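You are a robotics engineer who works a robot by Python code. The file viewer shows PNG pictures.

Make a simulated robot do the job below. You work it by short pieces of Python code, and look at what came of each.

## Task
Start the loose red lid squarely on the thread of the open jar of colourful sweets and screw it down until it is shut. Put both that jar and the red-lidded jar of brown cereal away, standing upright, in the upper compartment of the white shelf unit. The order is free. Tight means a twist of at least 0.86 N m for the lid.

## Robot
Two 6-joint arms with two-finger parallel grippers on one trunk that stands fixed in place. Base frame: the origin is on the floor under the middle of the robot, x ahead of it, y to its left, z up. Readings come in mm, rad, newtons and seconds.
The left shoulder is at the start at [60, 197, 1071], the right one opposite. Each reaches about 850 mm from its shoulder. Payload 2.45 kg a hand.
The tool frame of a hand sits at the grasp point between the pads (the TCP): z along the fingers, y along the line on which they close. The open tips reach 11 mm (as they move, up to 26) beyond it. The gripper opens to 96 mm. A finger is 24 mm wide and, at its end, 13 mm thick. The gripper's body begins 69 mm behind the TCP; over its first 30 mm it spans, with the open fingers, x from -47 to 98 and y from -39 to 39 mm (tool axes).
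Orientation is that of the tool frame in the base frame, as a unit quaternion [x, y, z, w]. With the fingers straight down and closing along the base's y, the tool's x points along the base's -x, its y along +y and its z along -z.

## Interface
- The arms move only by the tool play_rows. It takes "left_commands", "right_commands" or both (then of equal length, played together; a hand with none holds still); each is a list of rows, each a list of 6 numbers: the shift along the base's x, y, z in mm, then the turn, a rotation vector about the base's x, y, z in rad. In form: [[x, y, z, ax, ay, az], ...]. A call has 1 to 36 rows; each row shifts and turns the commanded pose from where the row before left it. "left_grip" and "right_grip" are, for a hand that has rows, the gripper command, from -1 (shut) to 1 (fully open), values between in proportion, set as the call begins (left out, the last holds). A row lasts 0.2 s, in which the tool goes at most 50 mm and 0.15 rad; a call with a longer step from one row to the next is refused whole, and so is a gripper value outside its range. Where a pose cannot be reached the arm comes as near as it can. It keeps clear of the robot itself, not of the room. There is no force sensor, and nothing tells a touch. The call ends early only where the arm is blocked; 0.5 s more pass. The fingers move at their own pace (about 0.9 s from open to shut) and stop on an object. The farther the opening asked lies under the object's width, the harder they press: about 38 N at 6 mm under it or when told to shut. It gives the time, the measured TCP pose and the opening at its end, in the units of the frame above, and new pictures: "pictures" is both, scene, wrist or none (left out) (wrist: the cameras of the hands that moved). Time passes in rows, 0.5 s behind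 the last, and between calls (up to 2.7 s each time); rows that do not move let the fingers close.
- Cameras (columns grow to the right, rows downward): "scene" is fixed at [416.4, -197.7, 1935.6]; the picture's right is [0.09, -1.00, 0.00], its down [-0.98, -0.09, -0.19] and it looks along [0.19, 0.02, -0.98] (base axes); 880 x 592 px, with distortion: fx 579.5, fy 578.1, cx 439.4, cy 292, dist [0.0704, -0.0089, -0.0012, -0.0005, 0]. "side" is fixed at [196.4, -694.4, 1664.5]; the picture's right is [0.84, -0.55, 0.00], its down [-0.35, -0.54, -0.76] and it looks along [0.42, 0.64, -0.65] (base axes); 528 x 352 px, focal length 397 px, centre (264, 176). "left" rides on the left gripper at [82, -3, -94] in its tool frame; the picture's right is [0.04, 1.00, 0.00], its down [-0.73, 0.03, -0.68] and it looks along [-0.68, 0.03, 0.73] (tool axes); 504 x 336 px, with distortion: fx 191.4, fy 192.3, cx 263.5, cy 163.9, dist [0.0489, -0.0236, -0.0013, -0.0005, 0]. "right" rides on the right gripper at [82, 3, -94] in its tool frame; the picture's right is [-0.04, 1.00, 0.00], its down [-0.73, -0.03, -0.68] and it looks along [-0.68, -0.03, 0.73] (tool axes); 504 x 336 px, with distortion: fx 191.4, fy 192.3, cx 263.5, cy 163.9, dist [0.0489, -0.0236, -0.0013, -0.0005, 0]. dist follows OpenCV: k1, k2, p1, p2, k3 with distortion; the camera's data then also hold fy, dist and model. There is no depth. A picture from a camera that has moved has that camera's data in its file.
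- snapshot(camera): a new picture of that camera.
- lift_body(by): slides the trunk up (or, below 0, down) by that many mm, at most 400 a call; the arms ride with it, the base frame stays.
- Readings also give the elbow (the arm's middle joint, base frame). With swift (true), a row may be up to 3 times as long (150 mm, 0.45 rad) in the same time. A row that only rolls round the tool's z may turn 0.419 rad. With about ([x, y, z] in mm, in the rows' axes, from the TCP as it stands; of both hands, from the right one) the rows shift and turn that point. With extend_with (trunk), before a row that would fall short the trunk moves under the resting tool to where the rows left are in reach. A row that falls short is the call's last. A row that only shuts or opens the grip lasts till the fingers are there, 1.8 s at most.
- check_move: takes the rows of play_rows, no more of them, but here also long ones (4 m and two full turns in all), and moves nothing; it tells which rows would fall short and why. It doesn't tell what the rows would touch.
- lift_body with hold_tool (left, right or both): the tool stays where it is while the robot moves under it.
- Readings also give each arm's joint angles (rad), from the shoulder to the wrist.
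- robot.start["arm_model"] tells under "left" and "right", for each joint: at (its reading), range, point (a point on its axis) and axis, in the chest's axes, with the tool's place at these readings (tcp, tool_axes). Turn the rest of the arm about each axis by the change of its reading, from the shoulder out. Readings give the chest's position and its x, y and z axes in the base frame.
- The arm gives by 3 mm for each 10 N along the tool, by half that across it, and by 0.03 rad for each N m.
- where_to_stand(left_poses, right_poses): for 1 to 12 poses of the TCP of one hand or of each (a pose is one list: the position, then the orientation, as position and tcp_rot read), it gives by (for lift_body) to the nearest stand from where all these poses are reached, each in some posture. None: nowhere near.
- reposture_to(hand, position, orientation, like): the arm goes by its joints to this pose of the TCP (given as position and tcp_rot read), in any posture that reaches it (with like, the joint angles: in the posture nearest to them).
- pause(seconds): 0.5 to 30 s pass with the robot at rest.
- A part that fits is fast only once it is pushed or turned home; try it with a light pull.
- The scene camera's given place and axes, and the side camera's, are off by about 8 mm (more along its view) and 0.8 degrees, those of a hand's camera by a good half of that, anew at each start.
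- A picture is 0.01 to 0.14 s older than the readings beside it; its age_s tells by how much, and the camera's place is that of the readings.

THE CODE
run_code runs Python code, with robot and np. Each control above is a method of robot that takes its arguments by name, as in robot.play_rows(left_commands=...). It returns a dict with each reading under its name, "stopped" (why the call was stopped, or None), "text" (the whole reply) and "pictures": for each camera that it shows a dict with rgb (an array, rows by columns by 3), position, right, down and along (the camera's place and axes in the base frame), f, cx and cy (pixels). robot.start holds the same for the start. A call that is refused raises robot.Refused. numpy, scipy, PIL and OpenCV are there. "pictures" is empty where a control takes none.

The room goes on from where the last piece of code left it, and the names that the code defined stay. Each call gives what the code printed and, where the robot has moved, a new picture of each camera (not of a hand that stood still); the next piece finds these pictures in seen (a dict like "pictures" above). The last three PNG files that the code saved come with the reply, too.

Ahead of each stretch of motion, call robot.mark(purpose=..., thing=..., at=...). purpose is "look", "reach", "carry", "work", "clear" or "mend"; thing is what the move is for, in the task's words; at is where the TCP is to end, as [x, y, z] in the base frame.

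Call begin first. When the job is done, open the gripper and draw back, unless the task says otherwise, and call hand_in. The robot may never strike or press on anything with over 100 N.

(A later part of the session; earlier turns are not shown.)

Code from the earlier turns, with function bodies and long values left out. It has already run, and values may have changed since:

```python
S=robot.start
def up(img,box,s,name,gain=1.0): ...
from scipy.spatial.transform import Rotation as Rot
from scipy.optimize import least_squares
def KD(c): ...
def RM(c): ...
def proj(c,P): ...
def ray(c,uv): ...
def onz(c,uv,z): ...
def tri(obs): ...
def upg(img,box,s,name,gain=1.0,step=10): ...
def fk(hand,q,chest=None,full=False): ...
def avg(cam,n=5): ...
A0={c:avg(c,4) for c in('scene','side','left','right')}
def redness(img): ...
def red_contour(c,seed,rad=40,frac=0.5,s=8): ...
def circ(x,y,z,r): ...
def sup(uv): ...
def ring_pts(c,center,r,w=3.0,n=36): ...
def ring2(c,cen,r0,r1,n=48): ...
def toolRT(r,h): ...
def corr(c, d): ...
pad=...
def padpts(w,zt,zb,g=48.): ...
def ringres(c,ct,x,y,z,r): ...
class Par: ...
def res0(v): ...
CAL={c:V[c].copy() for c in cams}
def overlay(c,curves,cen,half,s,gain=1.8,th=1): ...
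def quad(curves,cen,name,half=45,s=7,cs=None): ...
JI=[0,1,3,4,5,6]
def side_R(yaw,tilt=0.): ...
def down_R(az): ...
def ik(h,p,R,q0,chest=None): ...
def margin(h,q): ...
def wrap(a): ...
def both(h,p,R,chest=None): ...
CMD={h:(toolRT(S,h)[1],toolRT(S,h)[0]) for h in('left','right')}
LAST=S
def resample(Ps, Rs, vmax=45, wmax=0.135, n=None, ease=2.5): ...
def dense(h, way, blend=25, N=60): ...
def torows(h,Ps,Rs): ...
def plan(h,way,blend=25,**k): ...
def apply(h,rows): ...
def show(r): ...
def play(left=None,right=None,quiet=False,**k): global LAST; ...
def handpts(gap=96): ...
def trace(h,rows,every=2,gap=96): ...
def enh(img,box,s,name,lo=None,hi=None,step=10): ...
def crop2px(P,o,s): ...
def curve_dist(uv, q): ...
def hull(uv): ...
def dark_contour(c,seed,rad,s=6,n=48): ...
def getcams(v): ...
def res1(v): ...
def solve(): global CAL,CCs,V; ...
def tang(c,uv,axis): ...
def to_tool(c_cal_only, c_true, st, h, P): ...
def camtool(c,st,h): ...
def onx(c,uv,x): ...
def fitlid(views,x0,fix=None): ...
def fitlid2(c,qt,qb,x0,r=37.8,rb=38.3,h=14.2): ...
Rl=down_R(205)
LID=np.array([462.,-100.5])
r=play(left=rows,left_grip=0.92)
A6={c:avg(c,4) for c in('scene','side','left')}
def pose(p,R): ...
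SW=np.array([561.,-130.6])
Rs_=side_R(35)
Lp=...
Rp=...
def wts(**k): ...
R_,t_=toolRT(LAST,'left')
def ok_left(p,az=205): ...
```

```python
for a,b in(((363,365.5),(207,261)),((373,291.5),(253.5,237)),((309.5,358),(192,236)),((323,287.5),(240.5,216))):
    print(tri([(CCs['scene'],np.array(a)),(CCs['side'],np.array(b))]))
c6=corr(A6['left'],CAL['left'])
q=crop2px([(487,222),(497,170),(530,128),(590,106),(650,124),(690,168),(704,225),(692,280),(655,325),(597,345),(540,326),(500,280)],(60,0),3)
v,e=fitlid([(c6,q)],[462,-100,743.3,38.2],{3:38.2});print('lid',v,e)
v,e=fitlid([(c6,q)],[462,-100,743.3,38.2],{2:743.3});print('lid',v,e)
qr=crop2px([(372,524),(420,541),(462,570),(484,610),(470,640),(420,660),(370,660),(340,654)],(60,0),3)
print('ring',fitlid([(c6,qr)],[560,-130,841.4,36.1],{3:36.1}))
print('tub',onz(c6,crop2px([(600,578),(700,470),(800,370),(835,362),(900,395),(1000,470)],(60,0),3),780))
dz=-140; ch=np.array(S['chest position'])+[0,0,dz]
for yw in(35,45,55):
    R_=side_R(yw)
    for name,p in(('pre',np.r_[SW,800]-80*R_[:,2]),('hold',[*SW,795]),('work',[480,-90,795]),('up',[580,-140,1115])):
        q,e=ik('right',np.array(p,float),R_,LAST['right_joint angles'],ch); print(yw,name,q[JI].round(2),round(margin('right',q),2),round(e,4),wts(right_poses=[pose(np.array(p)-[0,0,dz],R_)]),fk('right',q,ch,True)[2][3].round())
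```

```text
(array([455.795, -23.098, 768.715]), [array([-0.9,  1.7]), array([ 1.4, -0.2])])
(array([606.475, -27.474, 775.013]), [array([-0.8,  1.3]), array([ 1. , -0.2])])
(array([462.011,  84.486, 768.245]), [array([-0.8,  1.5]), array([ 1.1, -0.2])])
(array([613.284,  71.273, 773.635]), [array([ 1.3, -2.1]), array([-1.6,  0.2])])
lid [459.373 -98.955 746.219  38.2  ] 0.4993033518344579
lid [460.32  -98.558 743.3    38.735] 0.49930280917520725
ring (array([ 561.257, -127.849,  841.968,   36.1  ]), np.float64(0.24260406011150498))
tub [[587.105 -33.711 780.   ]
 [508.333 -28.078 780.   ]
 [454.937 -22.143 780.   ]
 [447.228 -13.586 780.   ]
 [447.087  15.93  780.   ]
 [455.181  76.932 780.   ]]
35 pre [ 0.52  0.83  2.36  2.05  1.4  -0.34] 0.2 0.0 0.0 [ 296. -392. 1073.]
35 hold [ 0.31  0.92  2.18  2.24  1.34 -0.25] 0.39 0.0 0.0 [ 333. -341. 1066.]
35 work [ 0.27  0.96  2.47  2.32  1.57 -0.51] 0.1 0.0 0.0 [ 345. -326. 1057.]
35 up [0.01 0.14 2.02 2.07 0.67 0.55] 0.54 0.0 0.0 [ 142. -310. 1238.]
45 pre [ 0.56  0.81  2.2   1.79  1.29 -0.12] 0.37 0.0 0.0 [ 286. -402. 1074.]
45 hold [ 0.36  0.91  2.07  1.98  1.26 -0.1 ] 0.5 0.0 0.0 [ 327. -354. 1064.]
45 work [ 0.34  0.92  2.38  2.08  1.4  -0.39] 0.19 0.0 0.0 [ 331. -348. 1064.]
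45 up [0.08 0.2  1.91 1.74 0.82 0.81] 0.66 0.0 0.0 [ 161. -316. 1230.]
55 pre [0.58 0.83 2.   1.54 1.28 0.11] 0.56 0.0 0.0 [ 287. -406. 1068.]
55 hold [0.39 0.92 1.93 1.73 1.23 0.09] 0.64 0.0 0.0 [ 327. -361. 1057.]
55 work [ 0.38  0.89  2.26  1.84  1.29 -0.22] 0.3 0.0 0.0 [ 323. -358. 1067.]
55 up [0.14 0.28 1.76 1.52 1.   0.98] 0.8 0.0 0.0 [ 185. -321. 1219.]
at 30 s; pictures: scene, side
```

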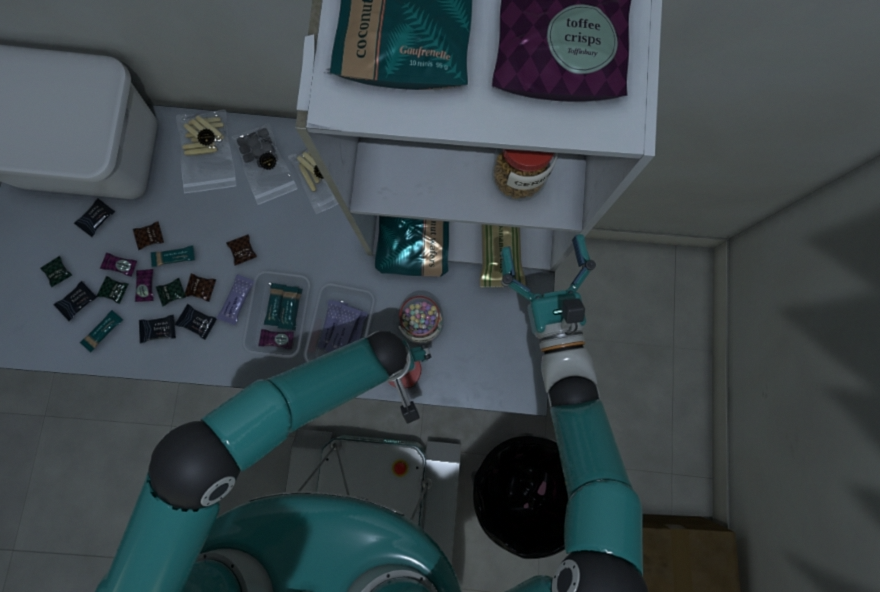

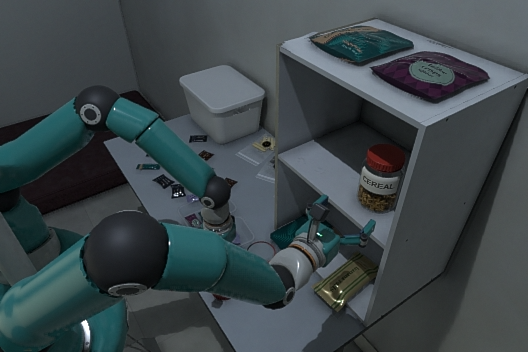

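```python
robot.mark(purpose='reach',thing='loose red lid',at=[460,-97,750])
r=robot.lift_body(by=-150,hold_tool='left'); LAST={**LAST,**r}
dzt=r['chest position'][2]-1070.1
CMD['right']=(CMD['right'][0]+[0,0,dzt],CMD['right'][1]); show(r); print(r['text'])
A7={c:avg(c,4) for c in('left',)}; S7=dict(LAST)
upg(A7['left']['rgb'],(190,10,330,130),8,'a.png',2.0,20)
```

```text
left [465.1 -96.9 856.8] err [0.8 0.7 0.2] [-0.     0.002 -0.005] gap 91.9 q [-0.688, 0.846, 0.0, 1.377, -0.291, 1.162, 1.269]
right [ 642.1 -317.8  945.4] err [-0.   1.   3.2] [-0.001 -0.002 -0.002] gap 96.2 q [0.405, 0.487, 0.0, 1.95, 2.309, 0.953, 0.162]
t 33.4 stopped None chest [0.4, 0.2, 919.8]
time_s: 33.4
left_position: [465.1, -96.9, 856.8]
left_tcp_rot: [-0.214, 0.977, 0.0, -0.001]
left_finger_gap: 91.9
left_joint angles: [-0.688, 0.846, 0.0, 1.377, -0.291, 1.162, 1.269]
left_elbow: [271.6, 101.7, 1162.6]
right_position: [642.1, -317.8, 945.4]
right_tcp_rot: [0.701, 0.092, 0.702, -0.091]
right_finger_gap: 96.2
right_joint angles: [0.405, 0.487, 0.0, 1.95, 2.309, 0.953, 0.162]
right_elbow: [233.6, -361.2, 1157.2]
trunk travel left (down, up): [-396.0, 194.0]
chest position: [0.4, 0.2, 919.8]
chest axes: [[1.0, 0.0, -0.0005], [0.0, 1.0, 0.0], [0.0005, 0.0, 1.0]]
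at 33 s; pictures: scene, right, side, a.png
```

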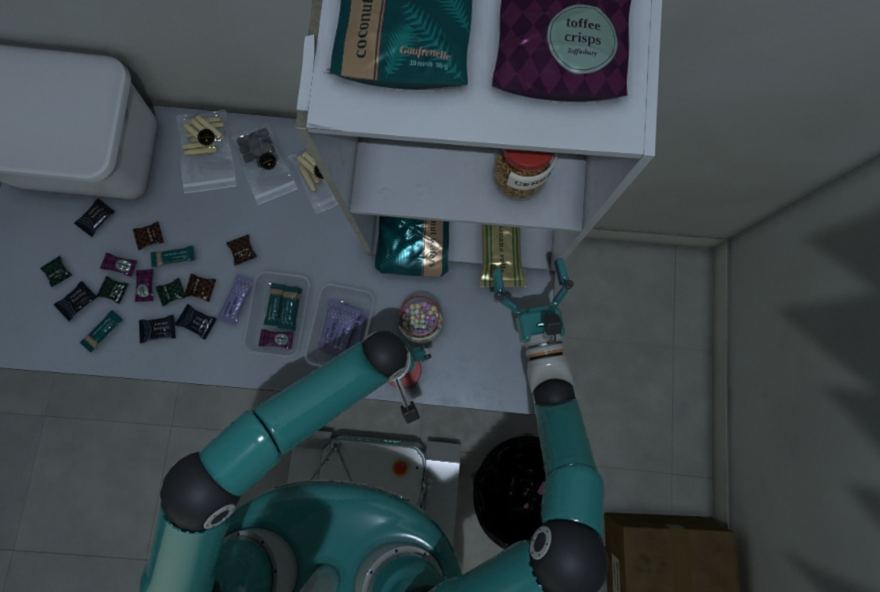

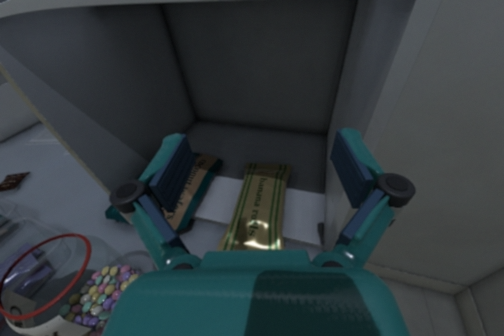

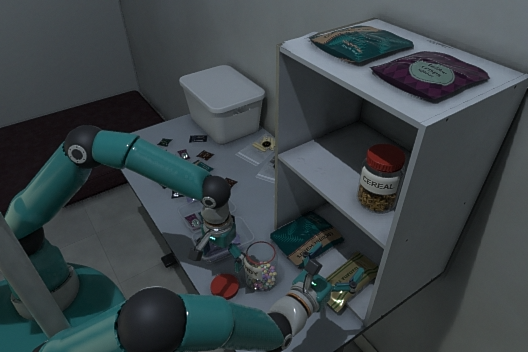

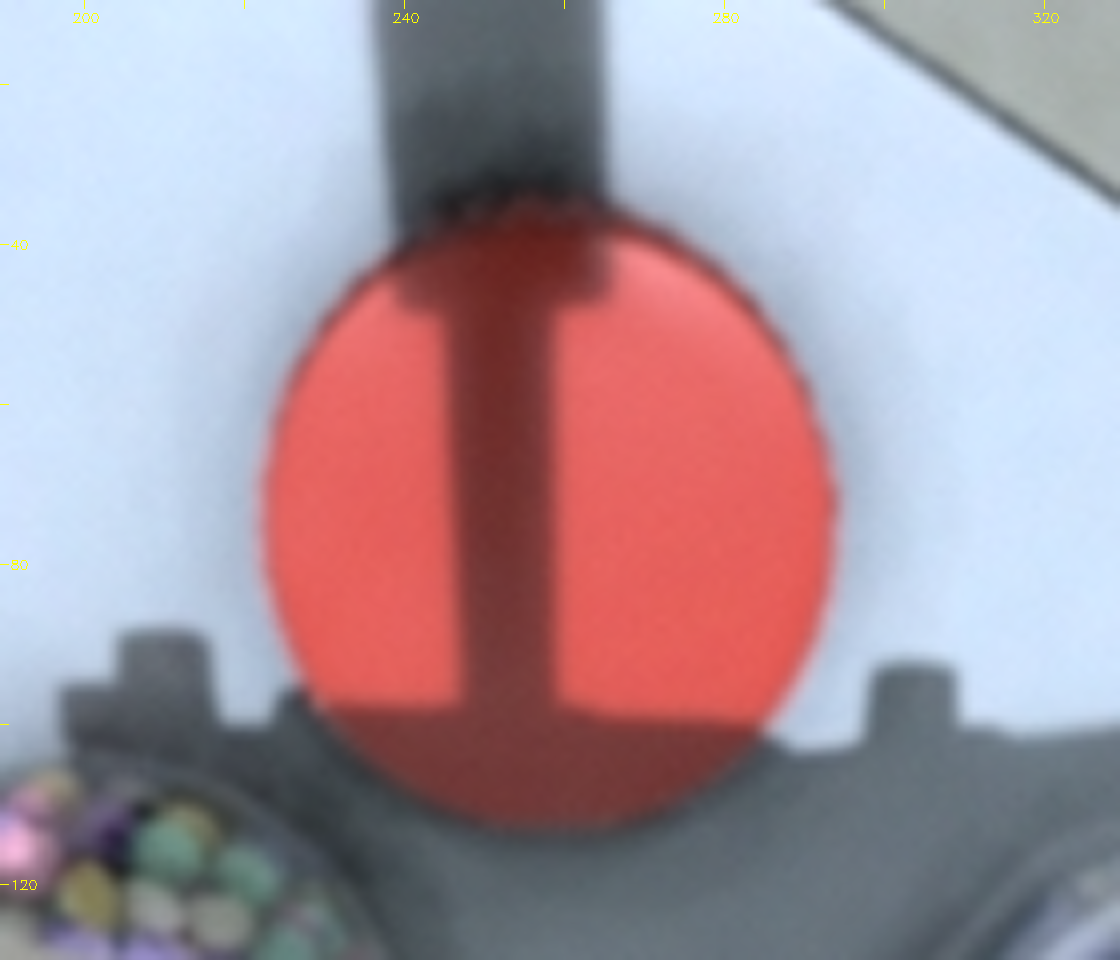

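```python
c7=corr(A7['left'],CAL['left'])
q=crop2px([(259,510),(280,390),(340,300),(430,230),(540,204),(650,222),(750,296),(815,400),(838,520),(818,640),(765,735),(670,808),(550,836),(430,806),(330,720),(278,620)],(190,10),8)
v,e=fitlid([(c7,q)],[462,-100,743.3,38.2],{2:743.3});print('lid',v,e)
CMD['left']=(np.array([465.,-97.2,856.8]),Rl)
tg=np.array([v[0],v[1],750.5])+Rl[:,1]*1.0;print(tg)
full=plan('left',[(tg,Rl)],vmax=20)
ck=robot.check_move(left_commands=full)['text'];print(ck)
if ck.startswith('every'):
    r=play(left=plan('left',[(tg+[0,0,13],Rl)],vmax=25))
    A8={c:avg(c,4) for c in('left','side')}; S8=dict(LAST)
    upg(A8['left']['rgb'],(140,20,380,230),5,'a.png',2.6,20)
    upg(A8['side']['rgb'],(180,210,300,320),8,'b.png',2,20)
```

```text
lid [460.339 -99.022 743.3    38.474] 0.43958077451948513
[459.917 -98.115 750.5  ]
every row is in reach
left [458.3 -98.3 762.5] err [-1.6 -0.2 -1. ] [-0.001  0.004 -0.003] gap 91.9 q [-0.644, 0.96, 0.0, 1.515, -0.351, 0.916, 1.326]
right [ 641.7 -318.1  944.5] err [-0.4  0.7  2.3] [-0.     0.    -0.004] gap 96.2 q [0.407, 0.487, 0.0, 1.951, 2.309, 0.955, 0.161]
t 35.1 stopped None chest [0.5, 0.2, 919.7]
at 35 s; pictures: scene, right, left, side, a.png, b.png
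```

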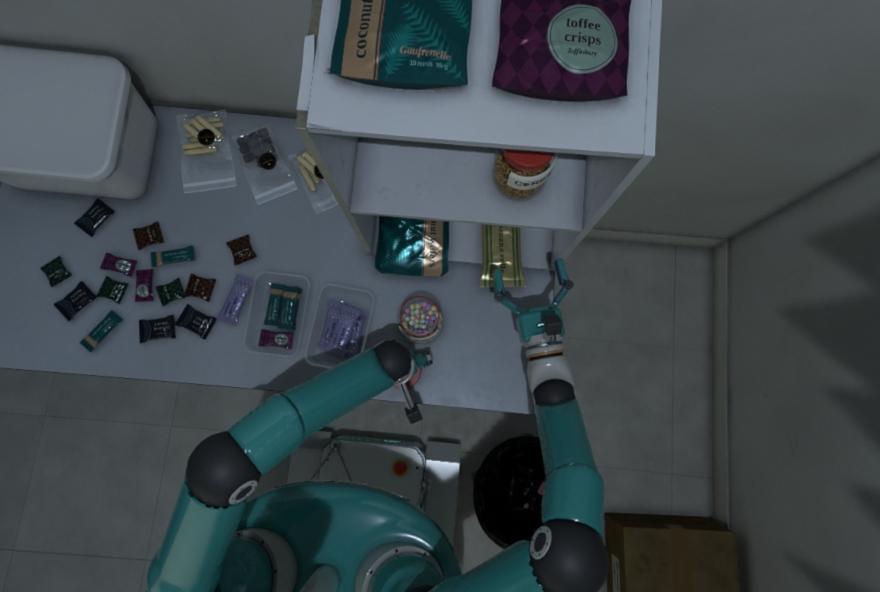

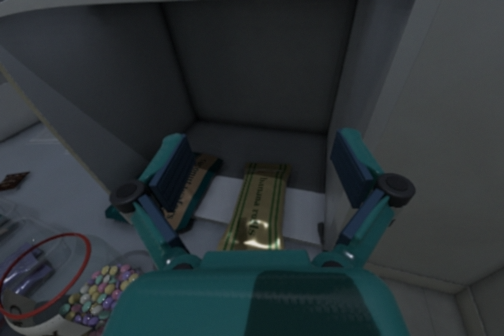

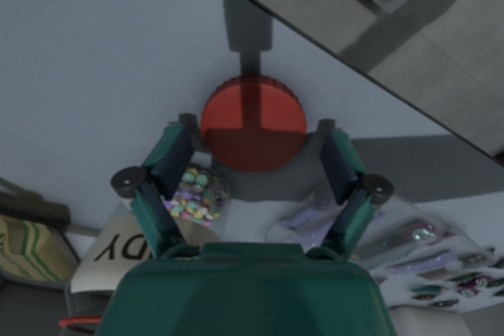

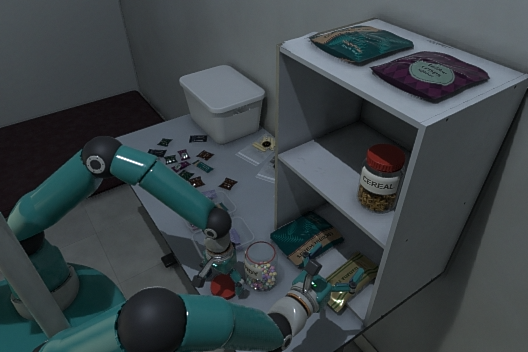

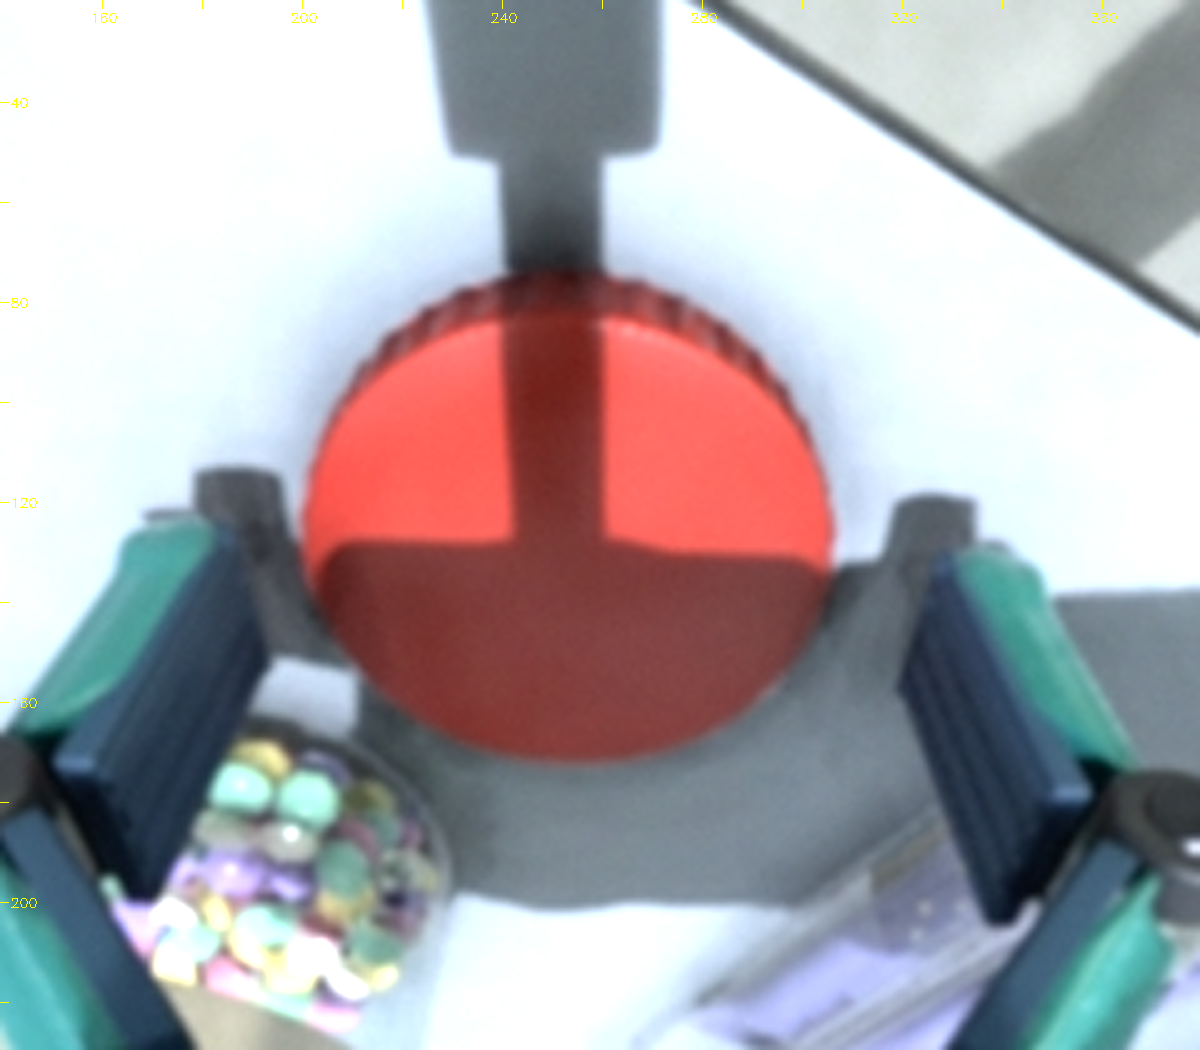

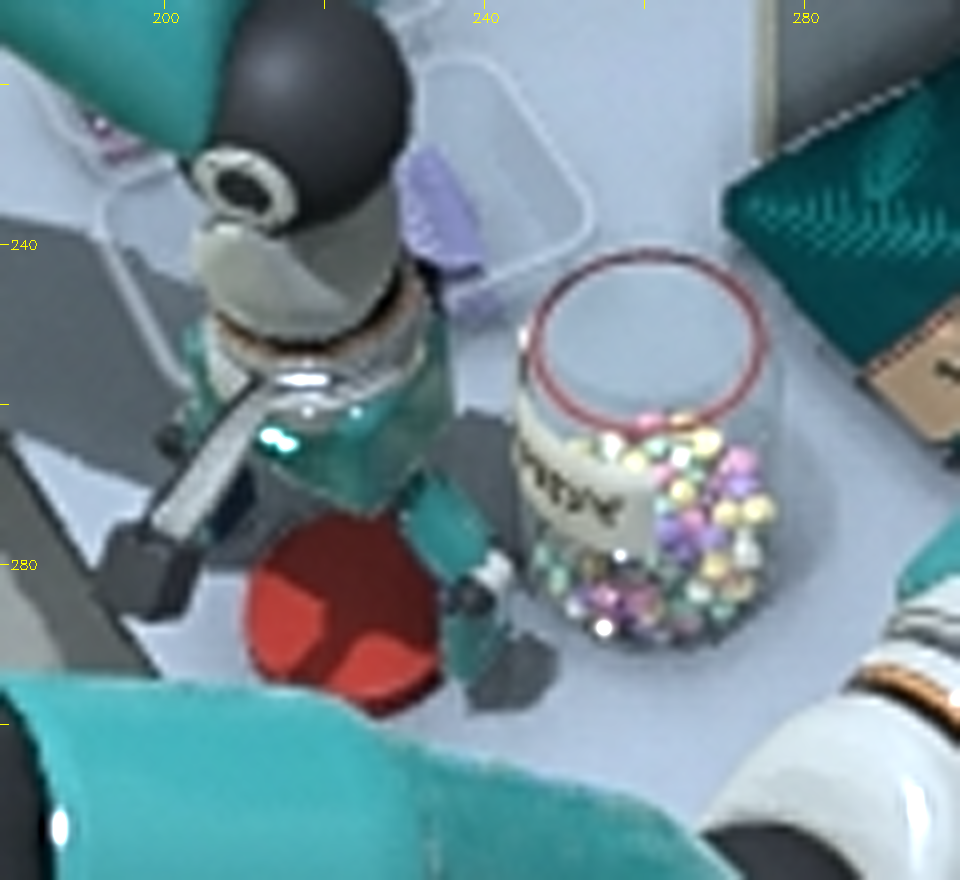

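```python
c8=corr(A8['left'],CAL['left']); o5=(140,20)
qt=crop2px([(302,530),(318,450),(360,388),(430,338),(500,316),(620,316),(700,343),(770,400),(818,475),(835,545),(820,630),(765,700),(680,747),(575,765),(470,746),(380,690),(322,615)],o5,5)
qb=crop2px([(375,350),(430,304),(490,279),(610,276),(690,302),(750,352)],o5,5)
def sol2(free_r):
    def f(v):
        r_=v[4] if free_r else 38.0
        return np.r_[curve_dist(proj(c8,circ(v[0],v[1],v[2],r_)),qt),curve_dist(proj(c8,circ(v[0],v[1],v[3],r_+.3)),qb),curve_dist(hull(proj(c7,np.r_[circ(v[0],v[1],v[2],r_),circ(v[0],v[1],v[3],r_+.3)])),q)*(1 if free_r else 0),1e-3*(v[4]-38)]
    s=least_squares(f,[460,-99,743,729,38]);return s.x,np.sqrt(np.mean(s.fun**2))
R,t=toolRT(S8,'left')
for fr in(0,1):
    v,e=sol2(fr);print(v,e,(v[:3]-t)@R)
ct=camtool(A8['left'],S8,'left');print(ct['position'],A8['left']['position']-(t+R@[82,-3,-94]),A7['left']['position']-(toolRT(S7,'left')[1]+toolRT(S7,'left')[0]@[82,-3,-94]))
print('near',onx(ct,crop2px([(232,535),(80,770),(938,558),(1048,797)],o5,5),10.7))
print('far',onx(ct,crop2px([(272,660),(152,897),(897,685),(990,922)],o5,5),-10.7))
```

```text
[462.033 -97.813 742.729 730.578  38.   ] 0.29846494233770776 [-3.67  -1.142 19.755]
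[461.014 -98.37  744.437 732.702  37.557] 0.47208584212920324 [-2.504 -1.218 18.052]
[ 76.921   3.18  -96.502] [ 0.998  0.465 -0.417] [-0.346 -0.837  0.241]
near [[ 10.7   -42.217   6.096]
 [ 10.7   -44.196 -34.113]
 [ 10.7    45.827   6.695]
 [ 10.7    46.519 -33.983]]
far [[-10.7   -42.367   8.113]
 [-10.7   -44.402 -32.496]
 [-10.7    45.871   7.081]
 [-10.7    47.745 -33.028]]
at 35 s; pictures: none, as the robot has not moved
```

```python
CT={h:camtool(A0[h],S,h) for h in('left','right')}
ct=CT['left'];print(ct['position'],ct['along'])
print('start near',onx(ct,np.array(pad['left'])[[0,3,4,7]],10.7))
print('start far',onx(ct,np.array(pad['left'])[[1,2,5,6]],-10.7))
print('near',onx(ct,crop2px([(232,535),(80,770),(938,558),(1048,797)],o5,5),10.7))
print('far',onx(ct,crop2px([(272,660),(152,897),(897,685),(990,922)],o5,5),-10.7))
def fit_tool_lid(ct,qt,qb,r_=38.0,h=None):
    def f(v):
        return np.r_[curve_dist(proj(ct,circ(v[0],v[1],v[2],r_)),qt),curve_dist(proj(ct,circ(v[0],v[1],v[3],r_+.3)),qb)]
    s=least_squares(f,[0,0,18,32]);return s.x,np.sqrt(np.mean(s.fun**2))
for r_ in(37.5,38,38.5): print(r_,fit_tool_lid(ct,qt,qb,r_))
im=np.vstack([A0['left']['rgb'][115:215,130:370],A8['left']['rgb'][115:215,130:370]])
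upg(im,(0,0,240,200),6,'a.png',3.0,10)
```

```text
[ 78.522   1.091 -95.506] [-0.679  0.028  0.734]
start near [[ 10.7   -47.599   8.896]
 [ 10.7   -48.432 -33.184]
 [ 10.7    47.756   9.339]
 [ 10.7    48.141 -32.765]]
start far [[-10.7   -46.881   8.795]
 [-10.7   -48.351 -32.473]
 [-10.7    47.481   8.18 ]
 [-10.7    48.417 -32.725]]
near [[ 10.7   -45.291  10.24 ]
 [ 10.7   -47.324 -31.199]
 [ 10.7    45.273  10.825]
 [ 10.7    45.825 -31.16 ]]
far [[-10.7   -45.112  11.665]
 [-10.7   -47.209 -29.886]
 [-10.7    45.034  10.538]
 [-10.7    46.809 -30.547]]
37.5 (array([-0.673, -2.853, 19.417, 31.359]), np.float64(0.40292600073191703))
38 (array([-1.729, -2.906, 20.949, 33.065]), np.float64(0.40268608856828664))
38.5 (array([-2.785, -2.958, 22.481, 34.771]), np.float64(0.40245387952415584))
at 35 s; pictures: a.png
```

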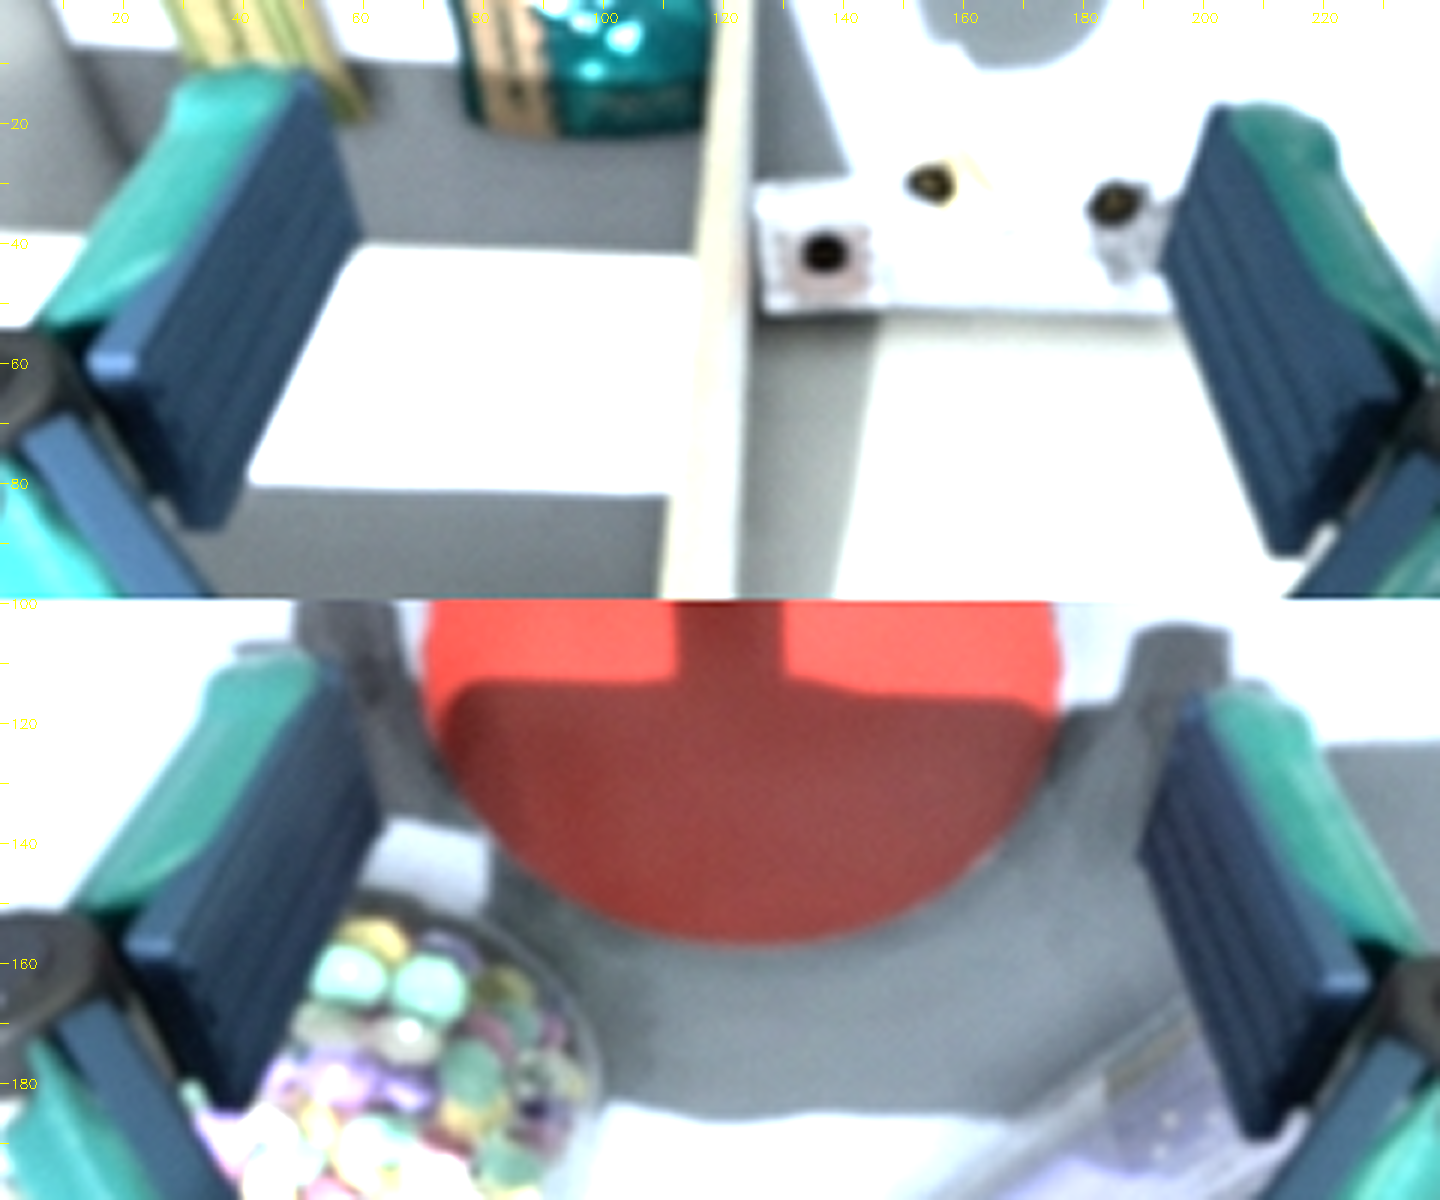

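```python
g=CMD['left'][0]+Rl@np.array([-1.4,-0.8,14.2])
rows=plan('left',[(g,Rl)],vmax=7,ease=1.5)
ck=robot.check_move(left_commands=rows)['text'];print(ck)
if ck.startswith('every'):
    r=play(left=rows)
    r=play(left=[[0.]*6],left_grip=-1)
    A9={c:avg(c,4) for c in('left','side')}; S9=dict(LAST)
    upg(A9['left']['rgb'],(140,40,380,230),5,'a.png',2.4,20)
    upg(A9['side']['rgb'],(180,230,280,320),9,'b.png',2,20)
```

```text
every row is in reach
left [460.3 -98.4 749.1] err [-1.2 -0.2 -0.2] [-0.001  0.004 -0.005] gap 91.9 q [-0.635, 0.986, 0.0, 1.518, -0.363, 0.887, 1.333]
right [ 641.7 -318.1  944.4] err [-0.4  0.7  2.2] [ 0.    -0.001 -0.004] gap 96.2 q [0.407, 0.487, 0.0, 1.951, 2.309, 0.955, 0.161]
t 36.4 stopped None chest [0.5, 0.1, 919.7]
left [460.5 -98.7 749.5] err [-1.  -0.5  0.2] [0.001 0.004 0.001] gap 76.8 q [-0.637, 0.986, 0.0, 1.515, -0.363, 0.892, 1.34]
right [ 641.6 -318.1  944.4] err [-0.5  0.7  2.2] [ 0.    -0.003 -0.004] gap 96.2 q [0.407, 0.487, 0.0, 1.951, 2.309, 0.955, 0.161]
t 37.7 stopped None chest [0.4, 0.2, 919.7]
at 38 s; pictures: scene, right, left, side, a.png, b.png
```

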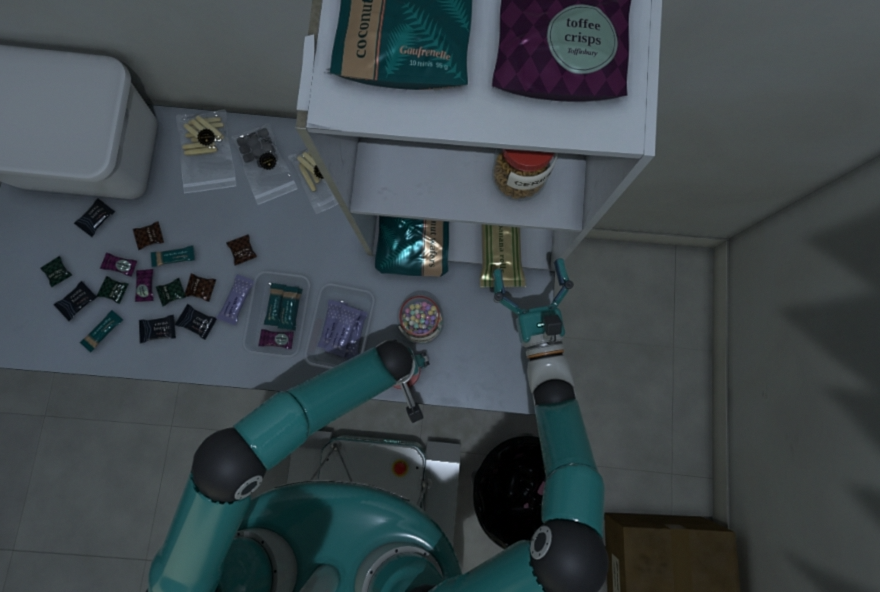

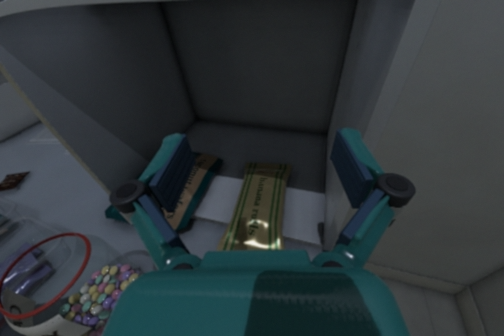

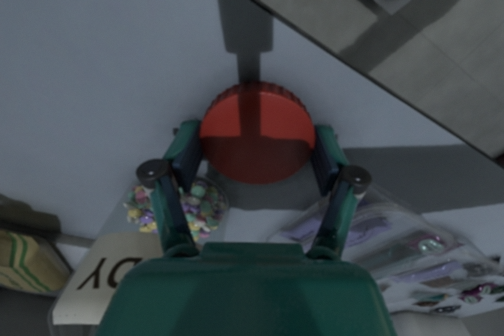

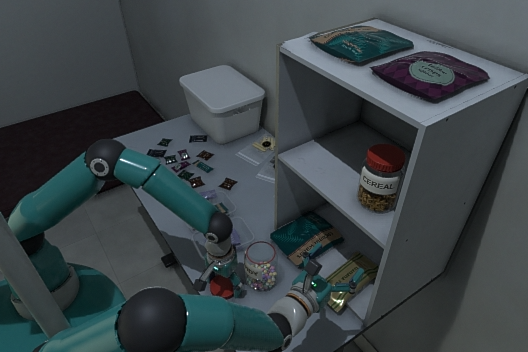

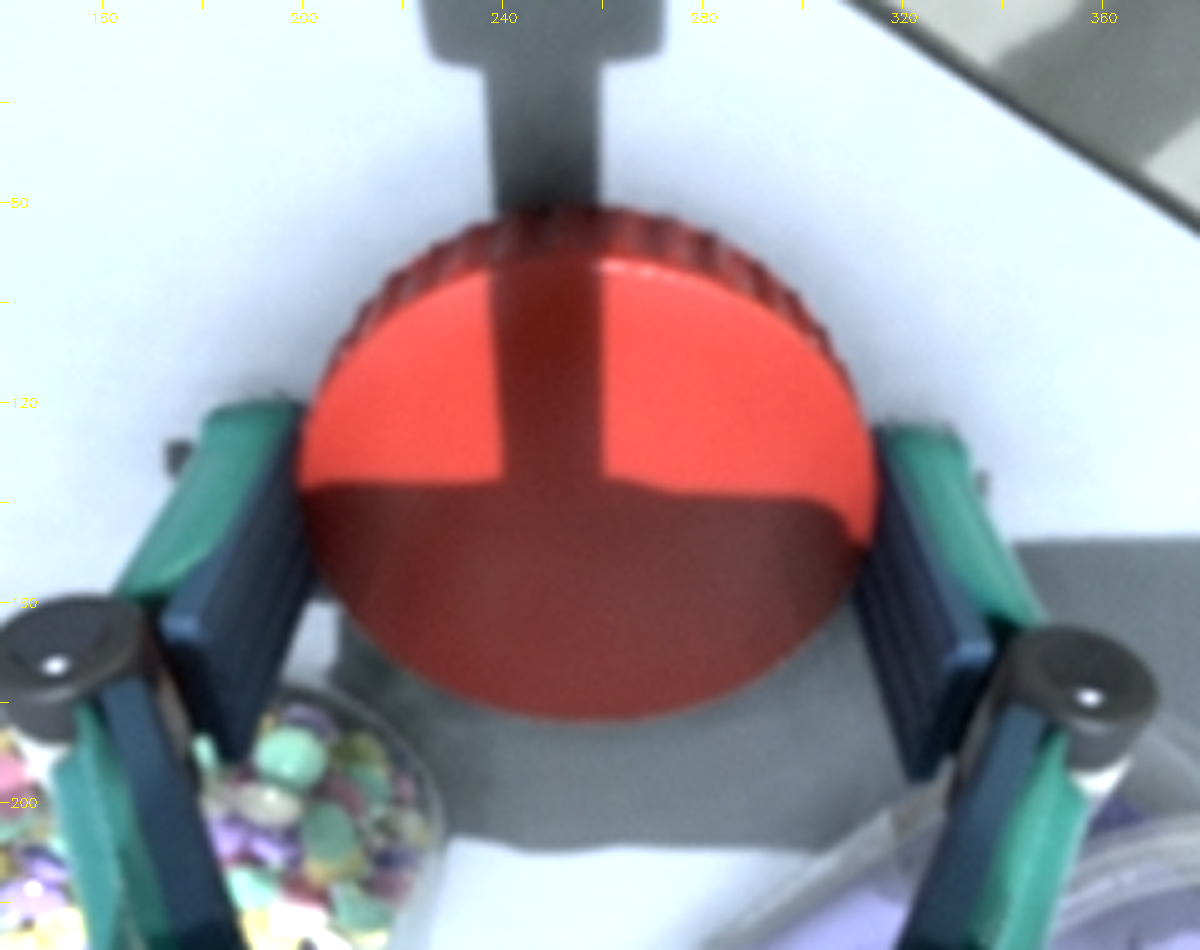

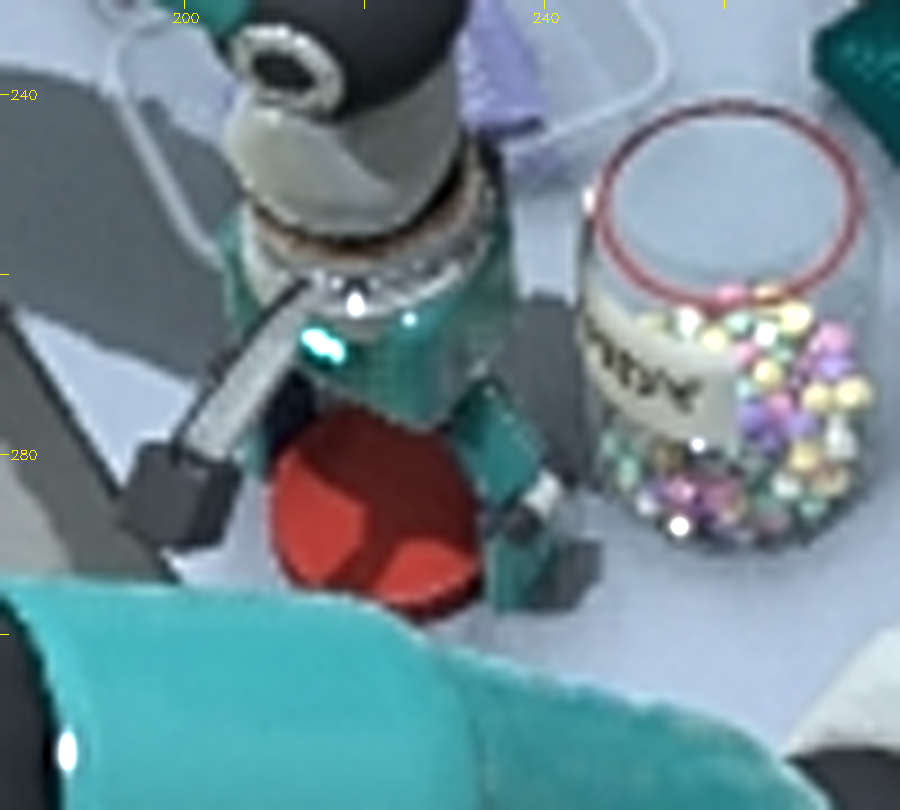

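```python
o5b=(140,40)
qt9=crop2px([(298,475),(315,410),(360,345),(430,288),(490,265),(620,258),(700,277),(780,325),(845,400),(878,490),(862,570),(810,640),(720,697),(595,724),(470,698),(380,640),(320,565)],o5b,5)
qb9=crop2px([(370,305),(430,250),(490,218),(620,208),(700,228),(780,283)],o5b,5)
for r_ in(37.5,38,38.5): print(r_,fit_tool_lid(CT['left'],qt9,qb9,r_))
WK=np.array([505.,-89.])
g=CMD['left'][0]; Rw=down_R(296)
rowsL=plan('left',[([g[0]+2,g[1]+4,875],Rl),([475,-92,900],down_R(225)),([*WK,905],Rw)],blend=20,vmax=35,wmax=.145)
trace('left',rowsL,3,77)
ck=robot.check_move(left_commands=rowsL)['text'];print(ck)
Rh=side_R(38); SW=np.array([561.,-130.6]); pre=np.r_[SW,802]-82*Rh[:,2]
rowsR=plan('right',[([520,-280,865],side_R(27)),([488,-205,812],side_R(36)),(pre,Rh)],blend=30,vmax=40)
trace('right',rowsR,2)
for p,R in apply('right',rowsR):
    H=handpts()@R.T+p; m=H[:,2]<870
    if m.any(): print(round(np.linalg.norm(H[m,:2]-SW,axis=1).min()-45),end=' ')
if ck.startswith('every'):
    robot.mark(purpose='carry',thing='loose red lid',at=[505,-89,905])
    r=play(left=rowsL)
    print(robot.check_move(right_commands=rowsR)['text'])
```

```text
37.5 (array([-0.564,  0.168,  6.635, 19.925]), np.float64(0.5087976720584975))
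38 (array([-1.619,  0.156,  7.997, 21.477]), np.float64(0.5084059335350297))
38.5 (array([-2.673,  0.143,  9.358, 23.029]), np.float64(0.5080260694026464))
0 [462. -98. 756.] z [ 0.  0. -1.] [-0.64  0.98  1.51 -0.36  0.9   1.33] m1.06 dq0.01 e0.000 box [ 354. -161.  739.] [517. -37. 978.]
3 [463. -95. 846.] z [ 0.  0. -1.] [-0.68  0.86  1.41 -0.3   1.12  1.28] m0.89 dq0.09 e0.000 box [ 356. -158.  828.] [ 518.  -34. 1068.]
6 [474. -92. 898.] z [ 0.  0. -1.] [-0.69  0.83  1.26 -0.28  1.28  1.56] m0.72 dq0.13 e0.000 box [ 382. -181.  880.] [ 529.  -38. 1120.]
9 [485. -91. 902.] z [ 0.  0. -1.] [-0.67  0.86  1.2  -0.28  1.32  1.97] m0.69 dq0.14 e0.000 box [ 423. -200.  884.] [ 547.  -36. 1124.]
12 [495. -90. 903.] z [ 0.  0. -1.] [-0.66  0.88  1.15 -0.28  1.35  2.38] m0.62 dq0.14 e0.000 box [ 433. -201.  886.] [ 557.  -41. 1125.]
15 [504. -89. 905.] z [ 0.  0. -1.] [-0.65  0.9   1.09 -0.28  1.37  2.74] m0.27 dq0.08 e0.000 box [ 443. -197.  887.] [ 566.  -34. 1127.]
16 [505. -89. 905.] z [ 0.  0. -1.] [-0.65  0.9   1.09 -0.28  1.37  2.76] m0.24 dq0.03 e0.000 box [ 444. -196.  887.] [ 569.  -34. 1127.]
every row is in reach
0 [ 636. -317.  939.] z [0.96 0.27 0.  ] [0.42 0.5  1.96 2.29 0.98 0.16] m0.57 dq0.02 e0.000 box [ 412. -415.  892.] [ 663. -255. 1049.]
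2 [ 590. -302.  909.] z [0.94 0.34 0.  ] [0.5  0.49 2.11 2.19 1.11 0.1 ] m0.45 dq0.09 e0.000 box [ 368. -416.  862.] [ 621. -241. 1019.]
4 [ 533. -283.  872.] z [0.9  0.44 0.  ] [0.6  0.53 2.26 2.04 1.25 0.  ] m0.31 dq0.08 e0.000 box [ 316. -415.  825.] [ 569. -223.  982.]
6 [ 501. -235.  833.] z [0.84 0.54 0.  ] [ 0.61  0.64  2.34  1.96  1.32 -0.15] m0.23 dq0.08 e0.000 box [ 292. -387.  786.] [ 543. -177.  943.]
8 [ 494. -187.  805.] z [0.79 0.61 0.  ] [ 0.55  0.76  2.34  1.96  1.35 -0.25] m0.22 dq0.05 e0.000 box [ 294. -354.  758.] [ 540. -132.  915.]
9 [ 496. -181.  802.] z [0.79 0.62 0.  ] [ 0.53  0.78  2.33  1.97  1.35 -0.25] m0.23 dq0.02 e0.000 box [ 297. -349.  755.] [ 543. -126.  912.]
128 133 58 55 51 47 43 41 left [503.5 -88.2 905.8] err [-1.5  0.8  0.8] [-0.003  0.002  0.003] gap 76.8 q [-0.653, 0.895, 0.0, 1.098, -0.279, 1.375, 2.766]
right [ 641.8 -318.2  944.3] err [-0.3  0.6  2.1] [ 0.    -0.001 -0.004] gap 96.2 q [0.407, 0.487, 0.0, 1.951, 2.309, 0.955, 0.161]
t 41.5 stopped None chest [0.5, 0.1, 919.7]
every row is in reach
at 42 s; pictures: scene, left, side
```

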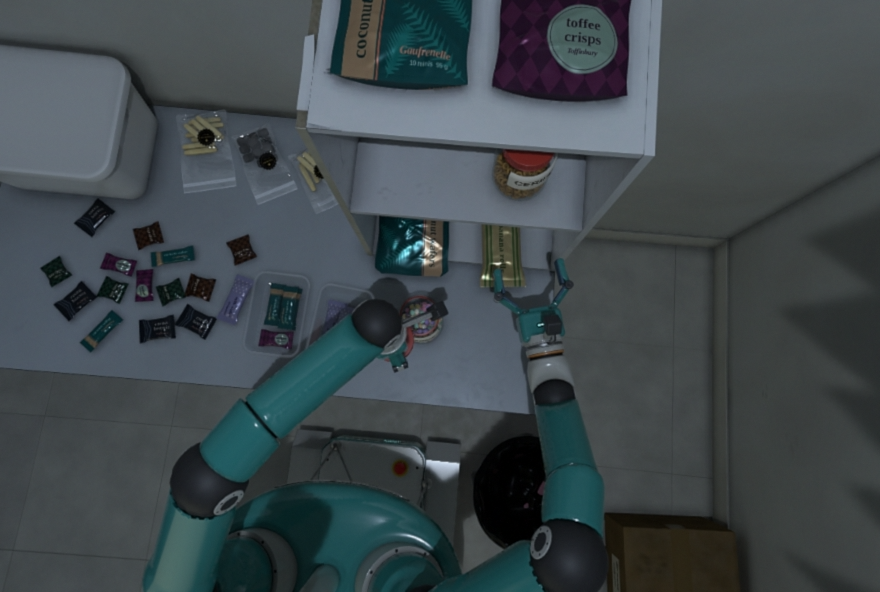

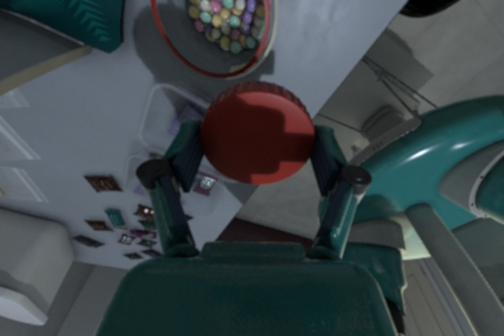

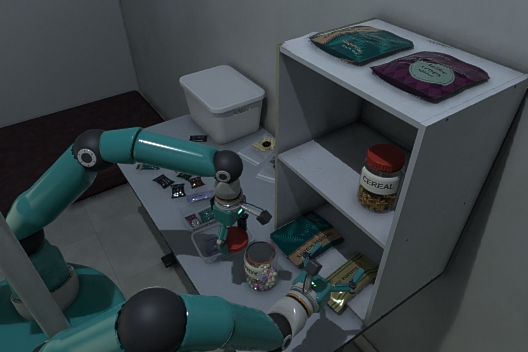

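```python
robot.mark(purpose='reach',thing='open jar of colourful sweets',at=[565,-128,802])
r=play(right=rowsR)
A10={c:avg(c,6) for c in('right',)}; S10=dict(LAST)
enh(A10['right']['rgb'],(170,0,360,200),6,'a.png',15,130,20)
```

```text
left [503.4 -88.1 906. ] err [-1.6  0.9  1. ] [-0.003  0.002 -0.   ] gap 76.8 q [-0.654, 0.895, 0.0, 1.098, -0.279, 1.375, 2.765]
right [ 495.9 -180.1  805.8] err [-0.5  1.   3.8] [-0.002 -0.004 -0.001] gap 96.2 q [0.524, 0.763, 0.0, 2.349, 1.979, 1.347, -0.255]
t 43.9 stopped None chest [0.5, 0.2, 919.7]
at 44 s; pictures: scene, right, side, a.png
```

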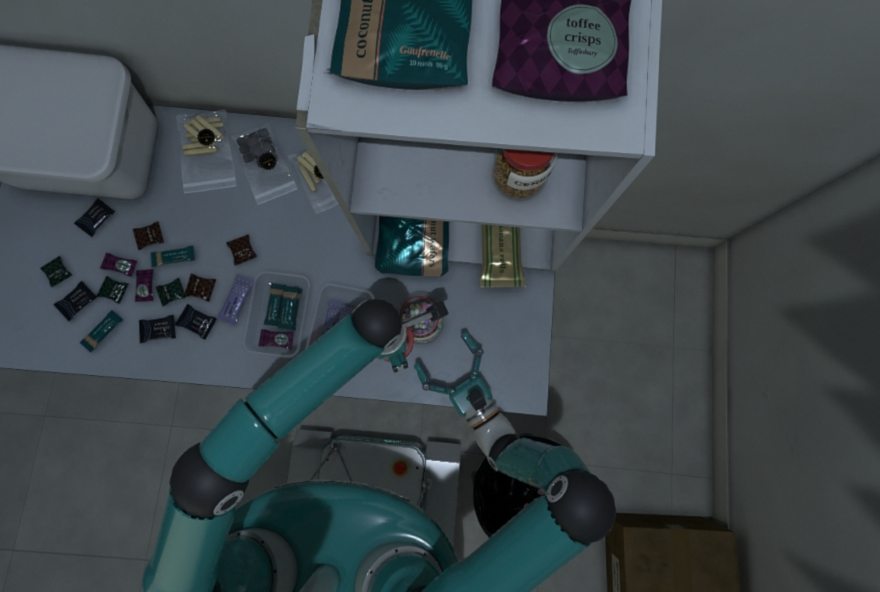

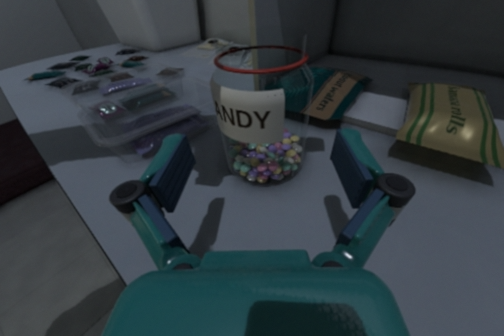

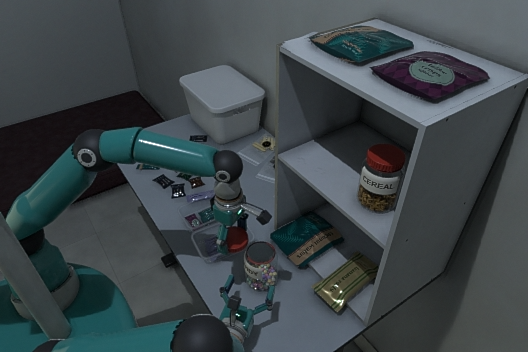

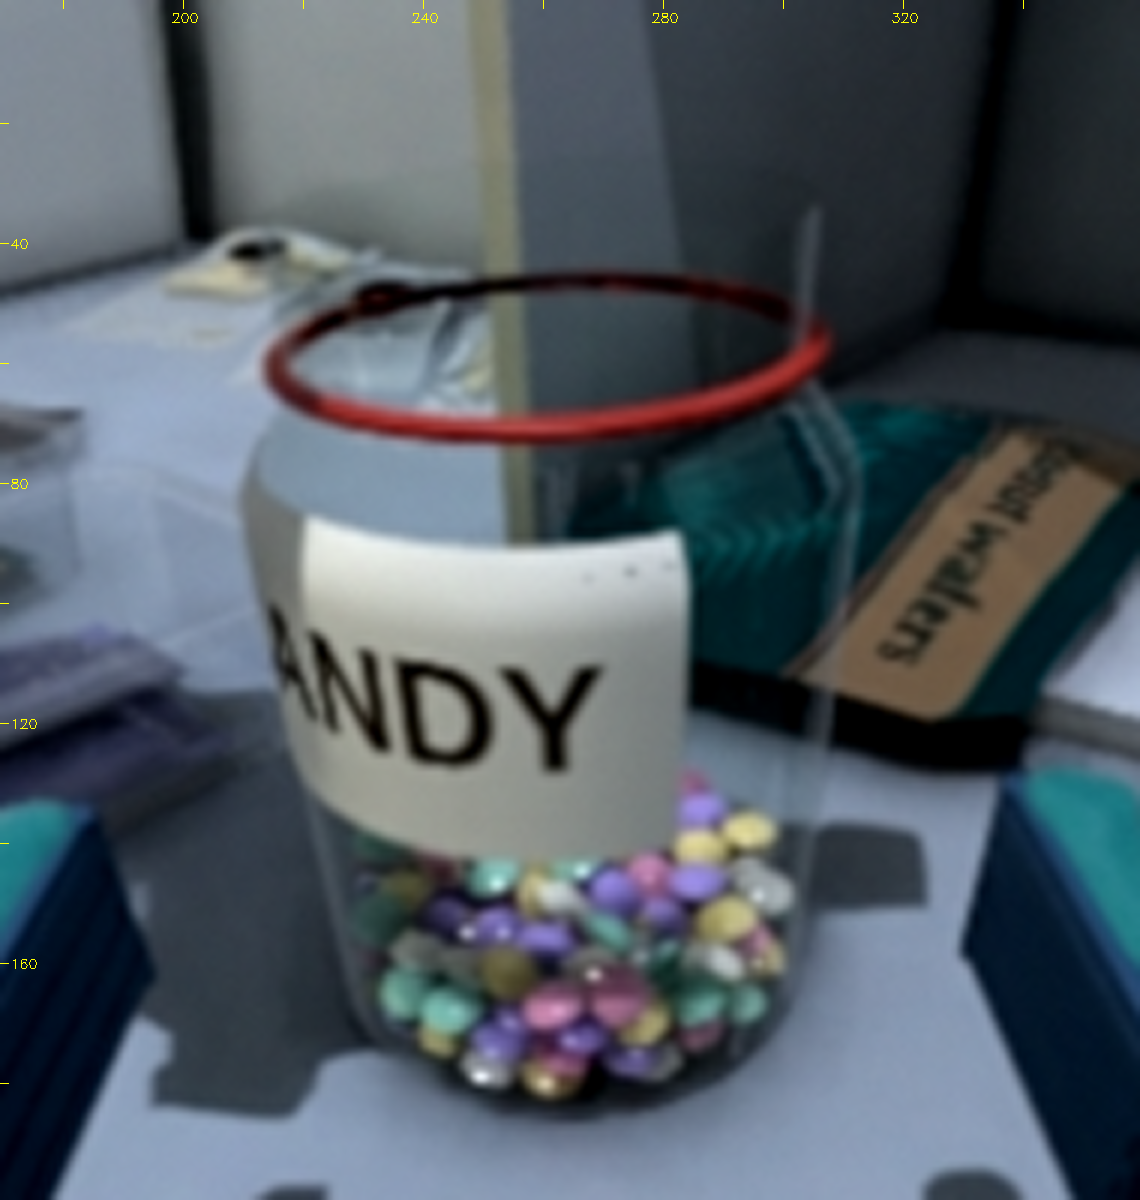

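```python
def tool_from_cam(c,h):
    # present tool pose from a picture's camera data
    R0,t0=toolRT(S,h); M0=RM(A0[h])@R0; p0=(A0[h]['position']-t0)@R0
    R=RM(c).T@M0; return R,np.array(c['position'])-R@p0
c10=corr(A10['right'],CAL['right'])
qr=crop2px([(274,370),(290,396),(350,419),(450,430),(550,428),(650,416),(750,390),(805,363),(820,342),(790,312),(710,288),(600,280),(480,286),(330,322),(290,345)],(170,0),6)
v,e=fitlid([(c10,qr)],[561,-130,841.4,36.1],{3:36.1});R,t=tool_from_cam(A10['right'],'right');print(v,e,(v[:3]-t)@R,t,t-CMD['right'][0],Rot.from_matrix(R@Rh.T).as_rotvec())
print(tang(c10,crop2px([(241,500),(268,640),(300,770),(863,485),(846,640),(826,800)],(170,0),6),v))
gS=np.r_[v[:2],800]+Rh[:,2]*5; print((gS-CMD['right'][0])@Rh)
gW=np.r_[WK,800]+Rh[:,2]*5
print(robot.check_move(right_commands=plan('right',[(gS,Rh),(gS+[0,0,5],Rh),(gW+[0,0,5],Rh),(gW,Rh)]))['text'])
```

```text
[ 562.119 -128.491  841.481   36.1  ] 0.5412975340555617 [35.258  0.26  81.878] [ 497.516 -178.717  806.11 ] [1.133 2.367 4.11 ] [-0.004 -0.005 -0.002]
[[-43.948 826.599]
 [-44.545 806.576]
 [-44.094 784.14 ]
 [ 44.578 825.159]
 [ 45.304 802.898]
 [ 45.781 774.724]]
[-2.    -0.974 89.18 ]
every row is in reach
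at 44 s; pictures: scene, side
```

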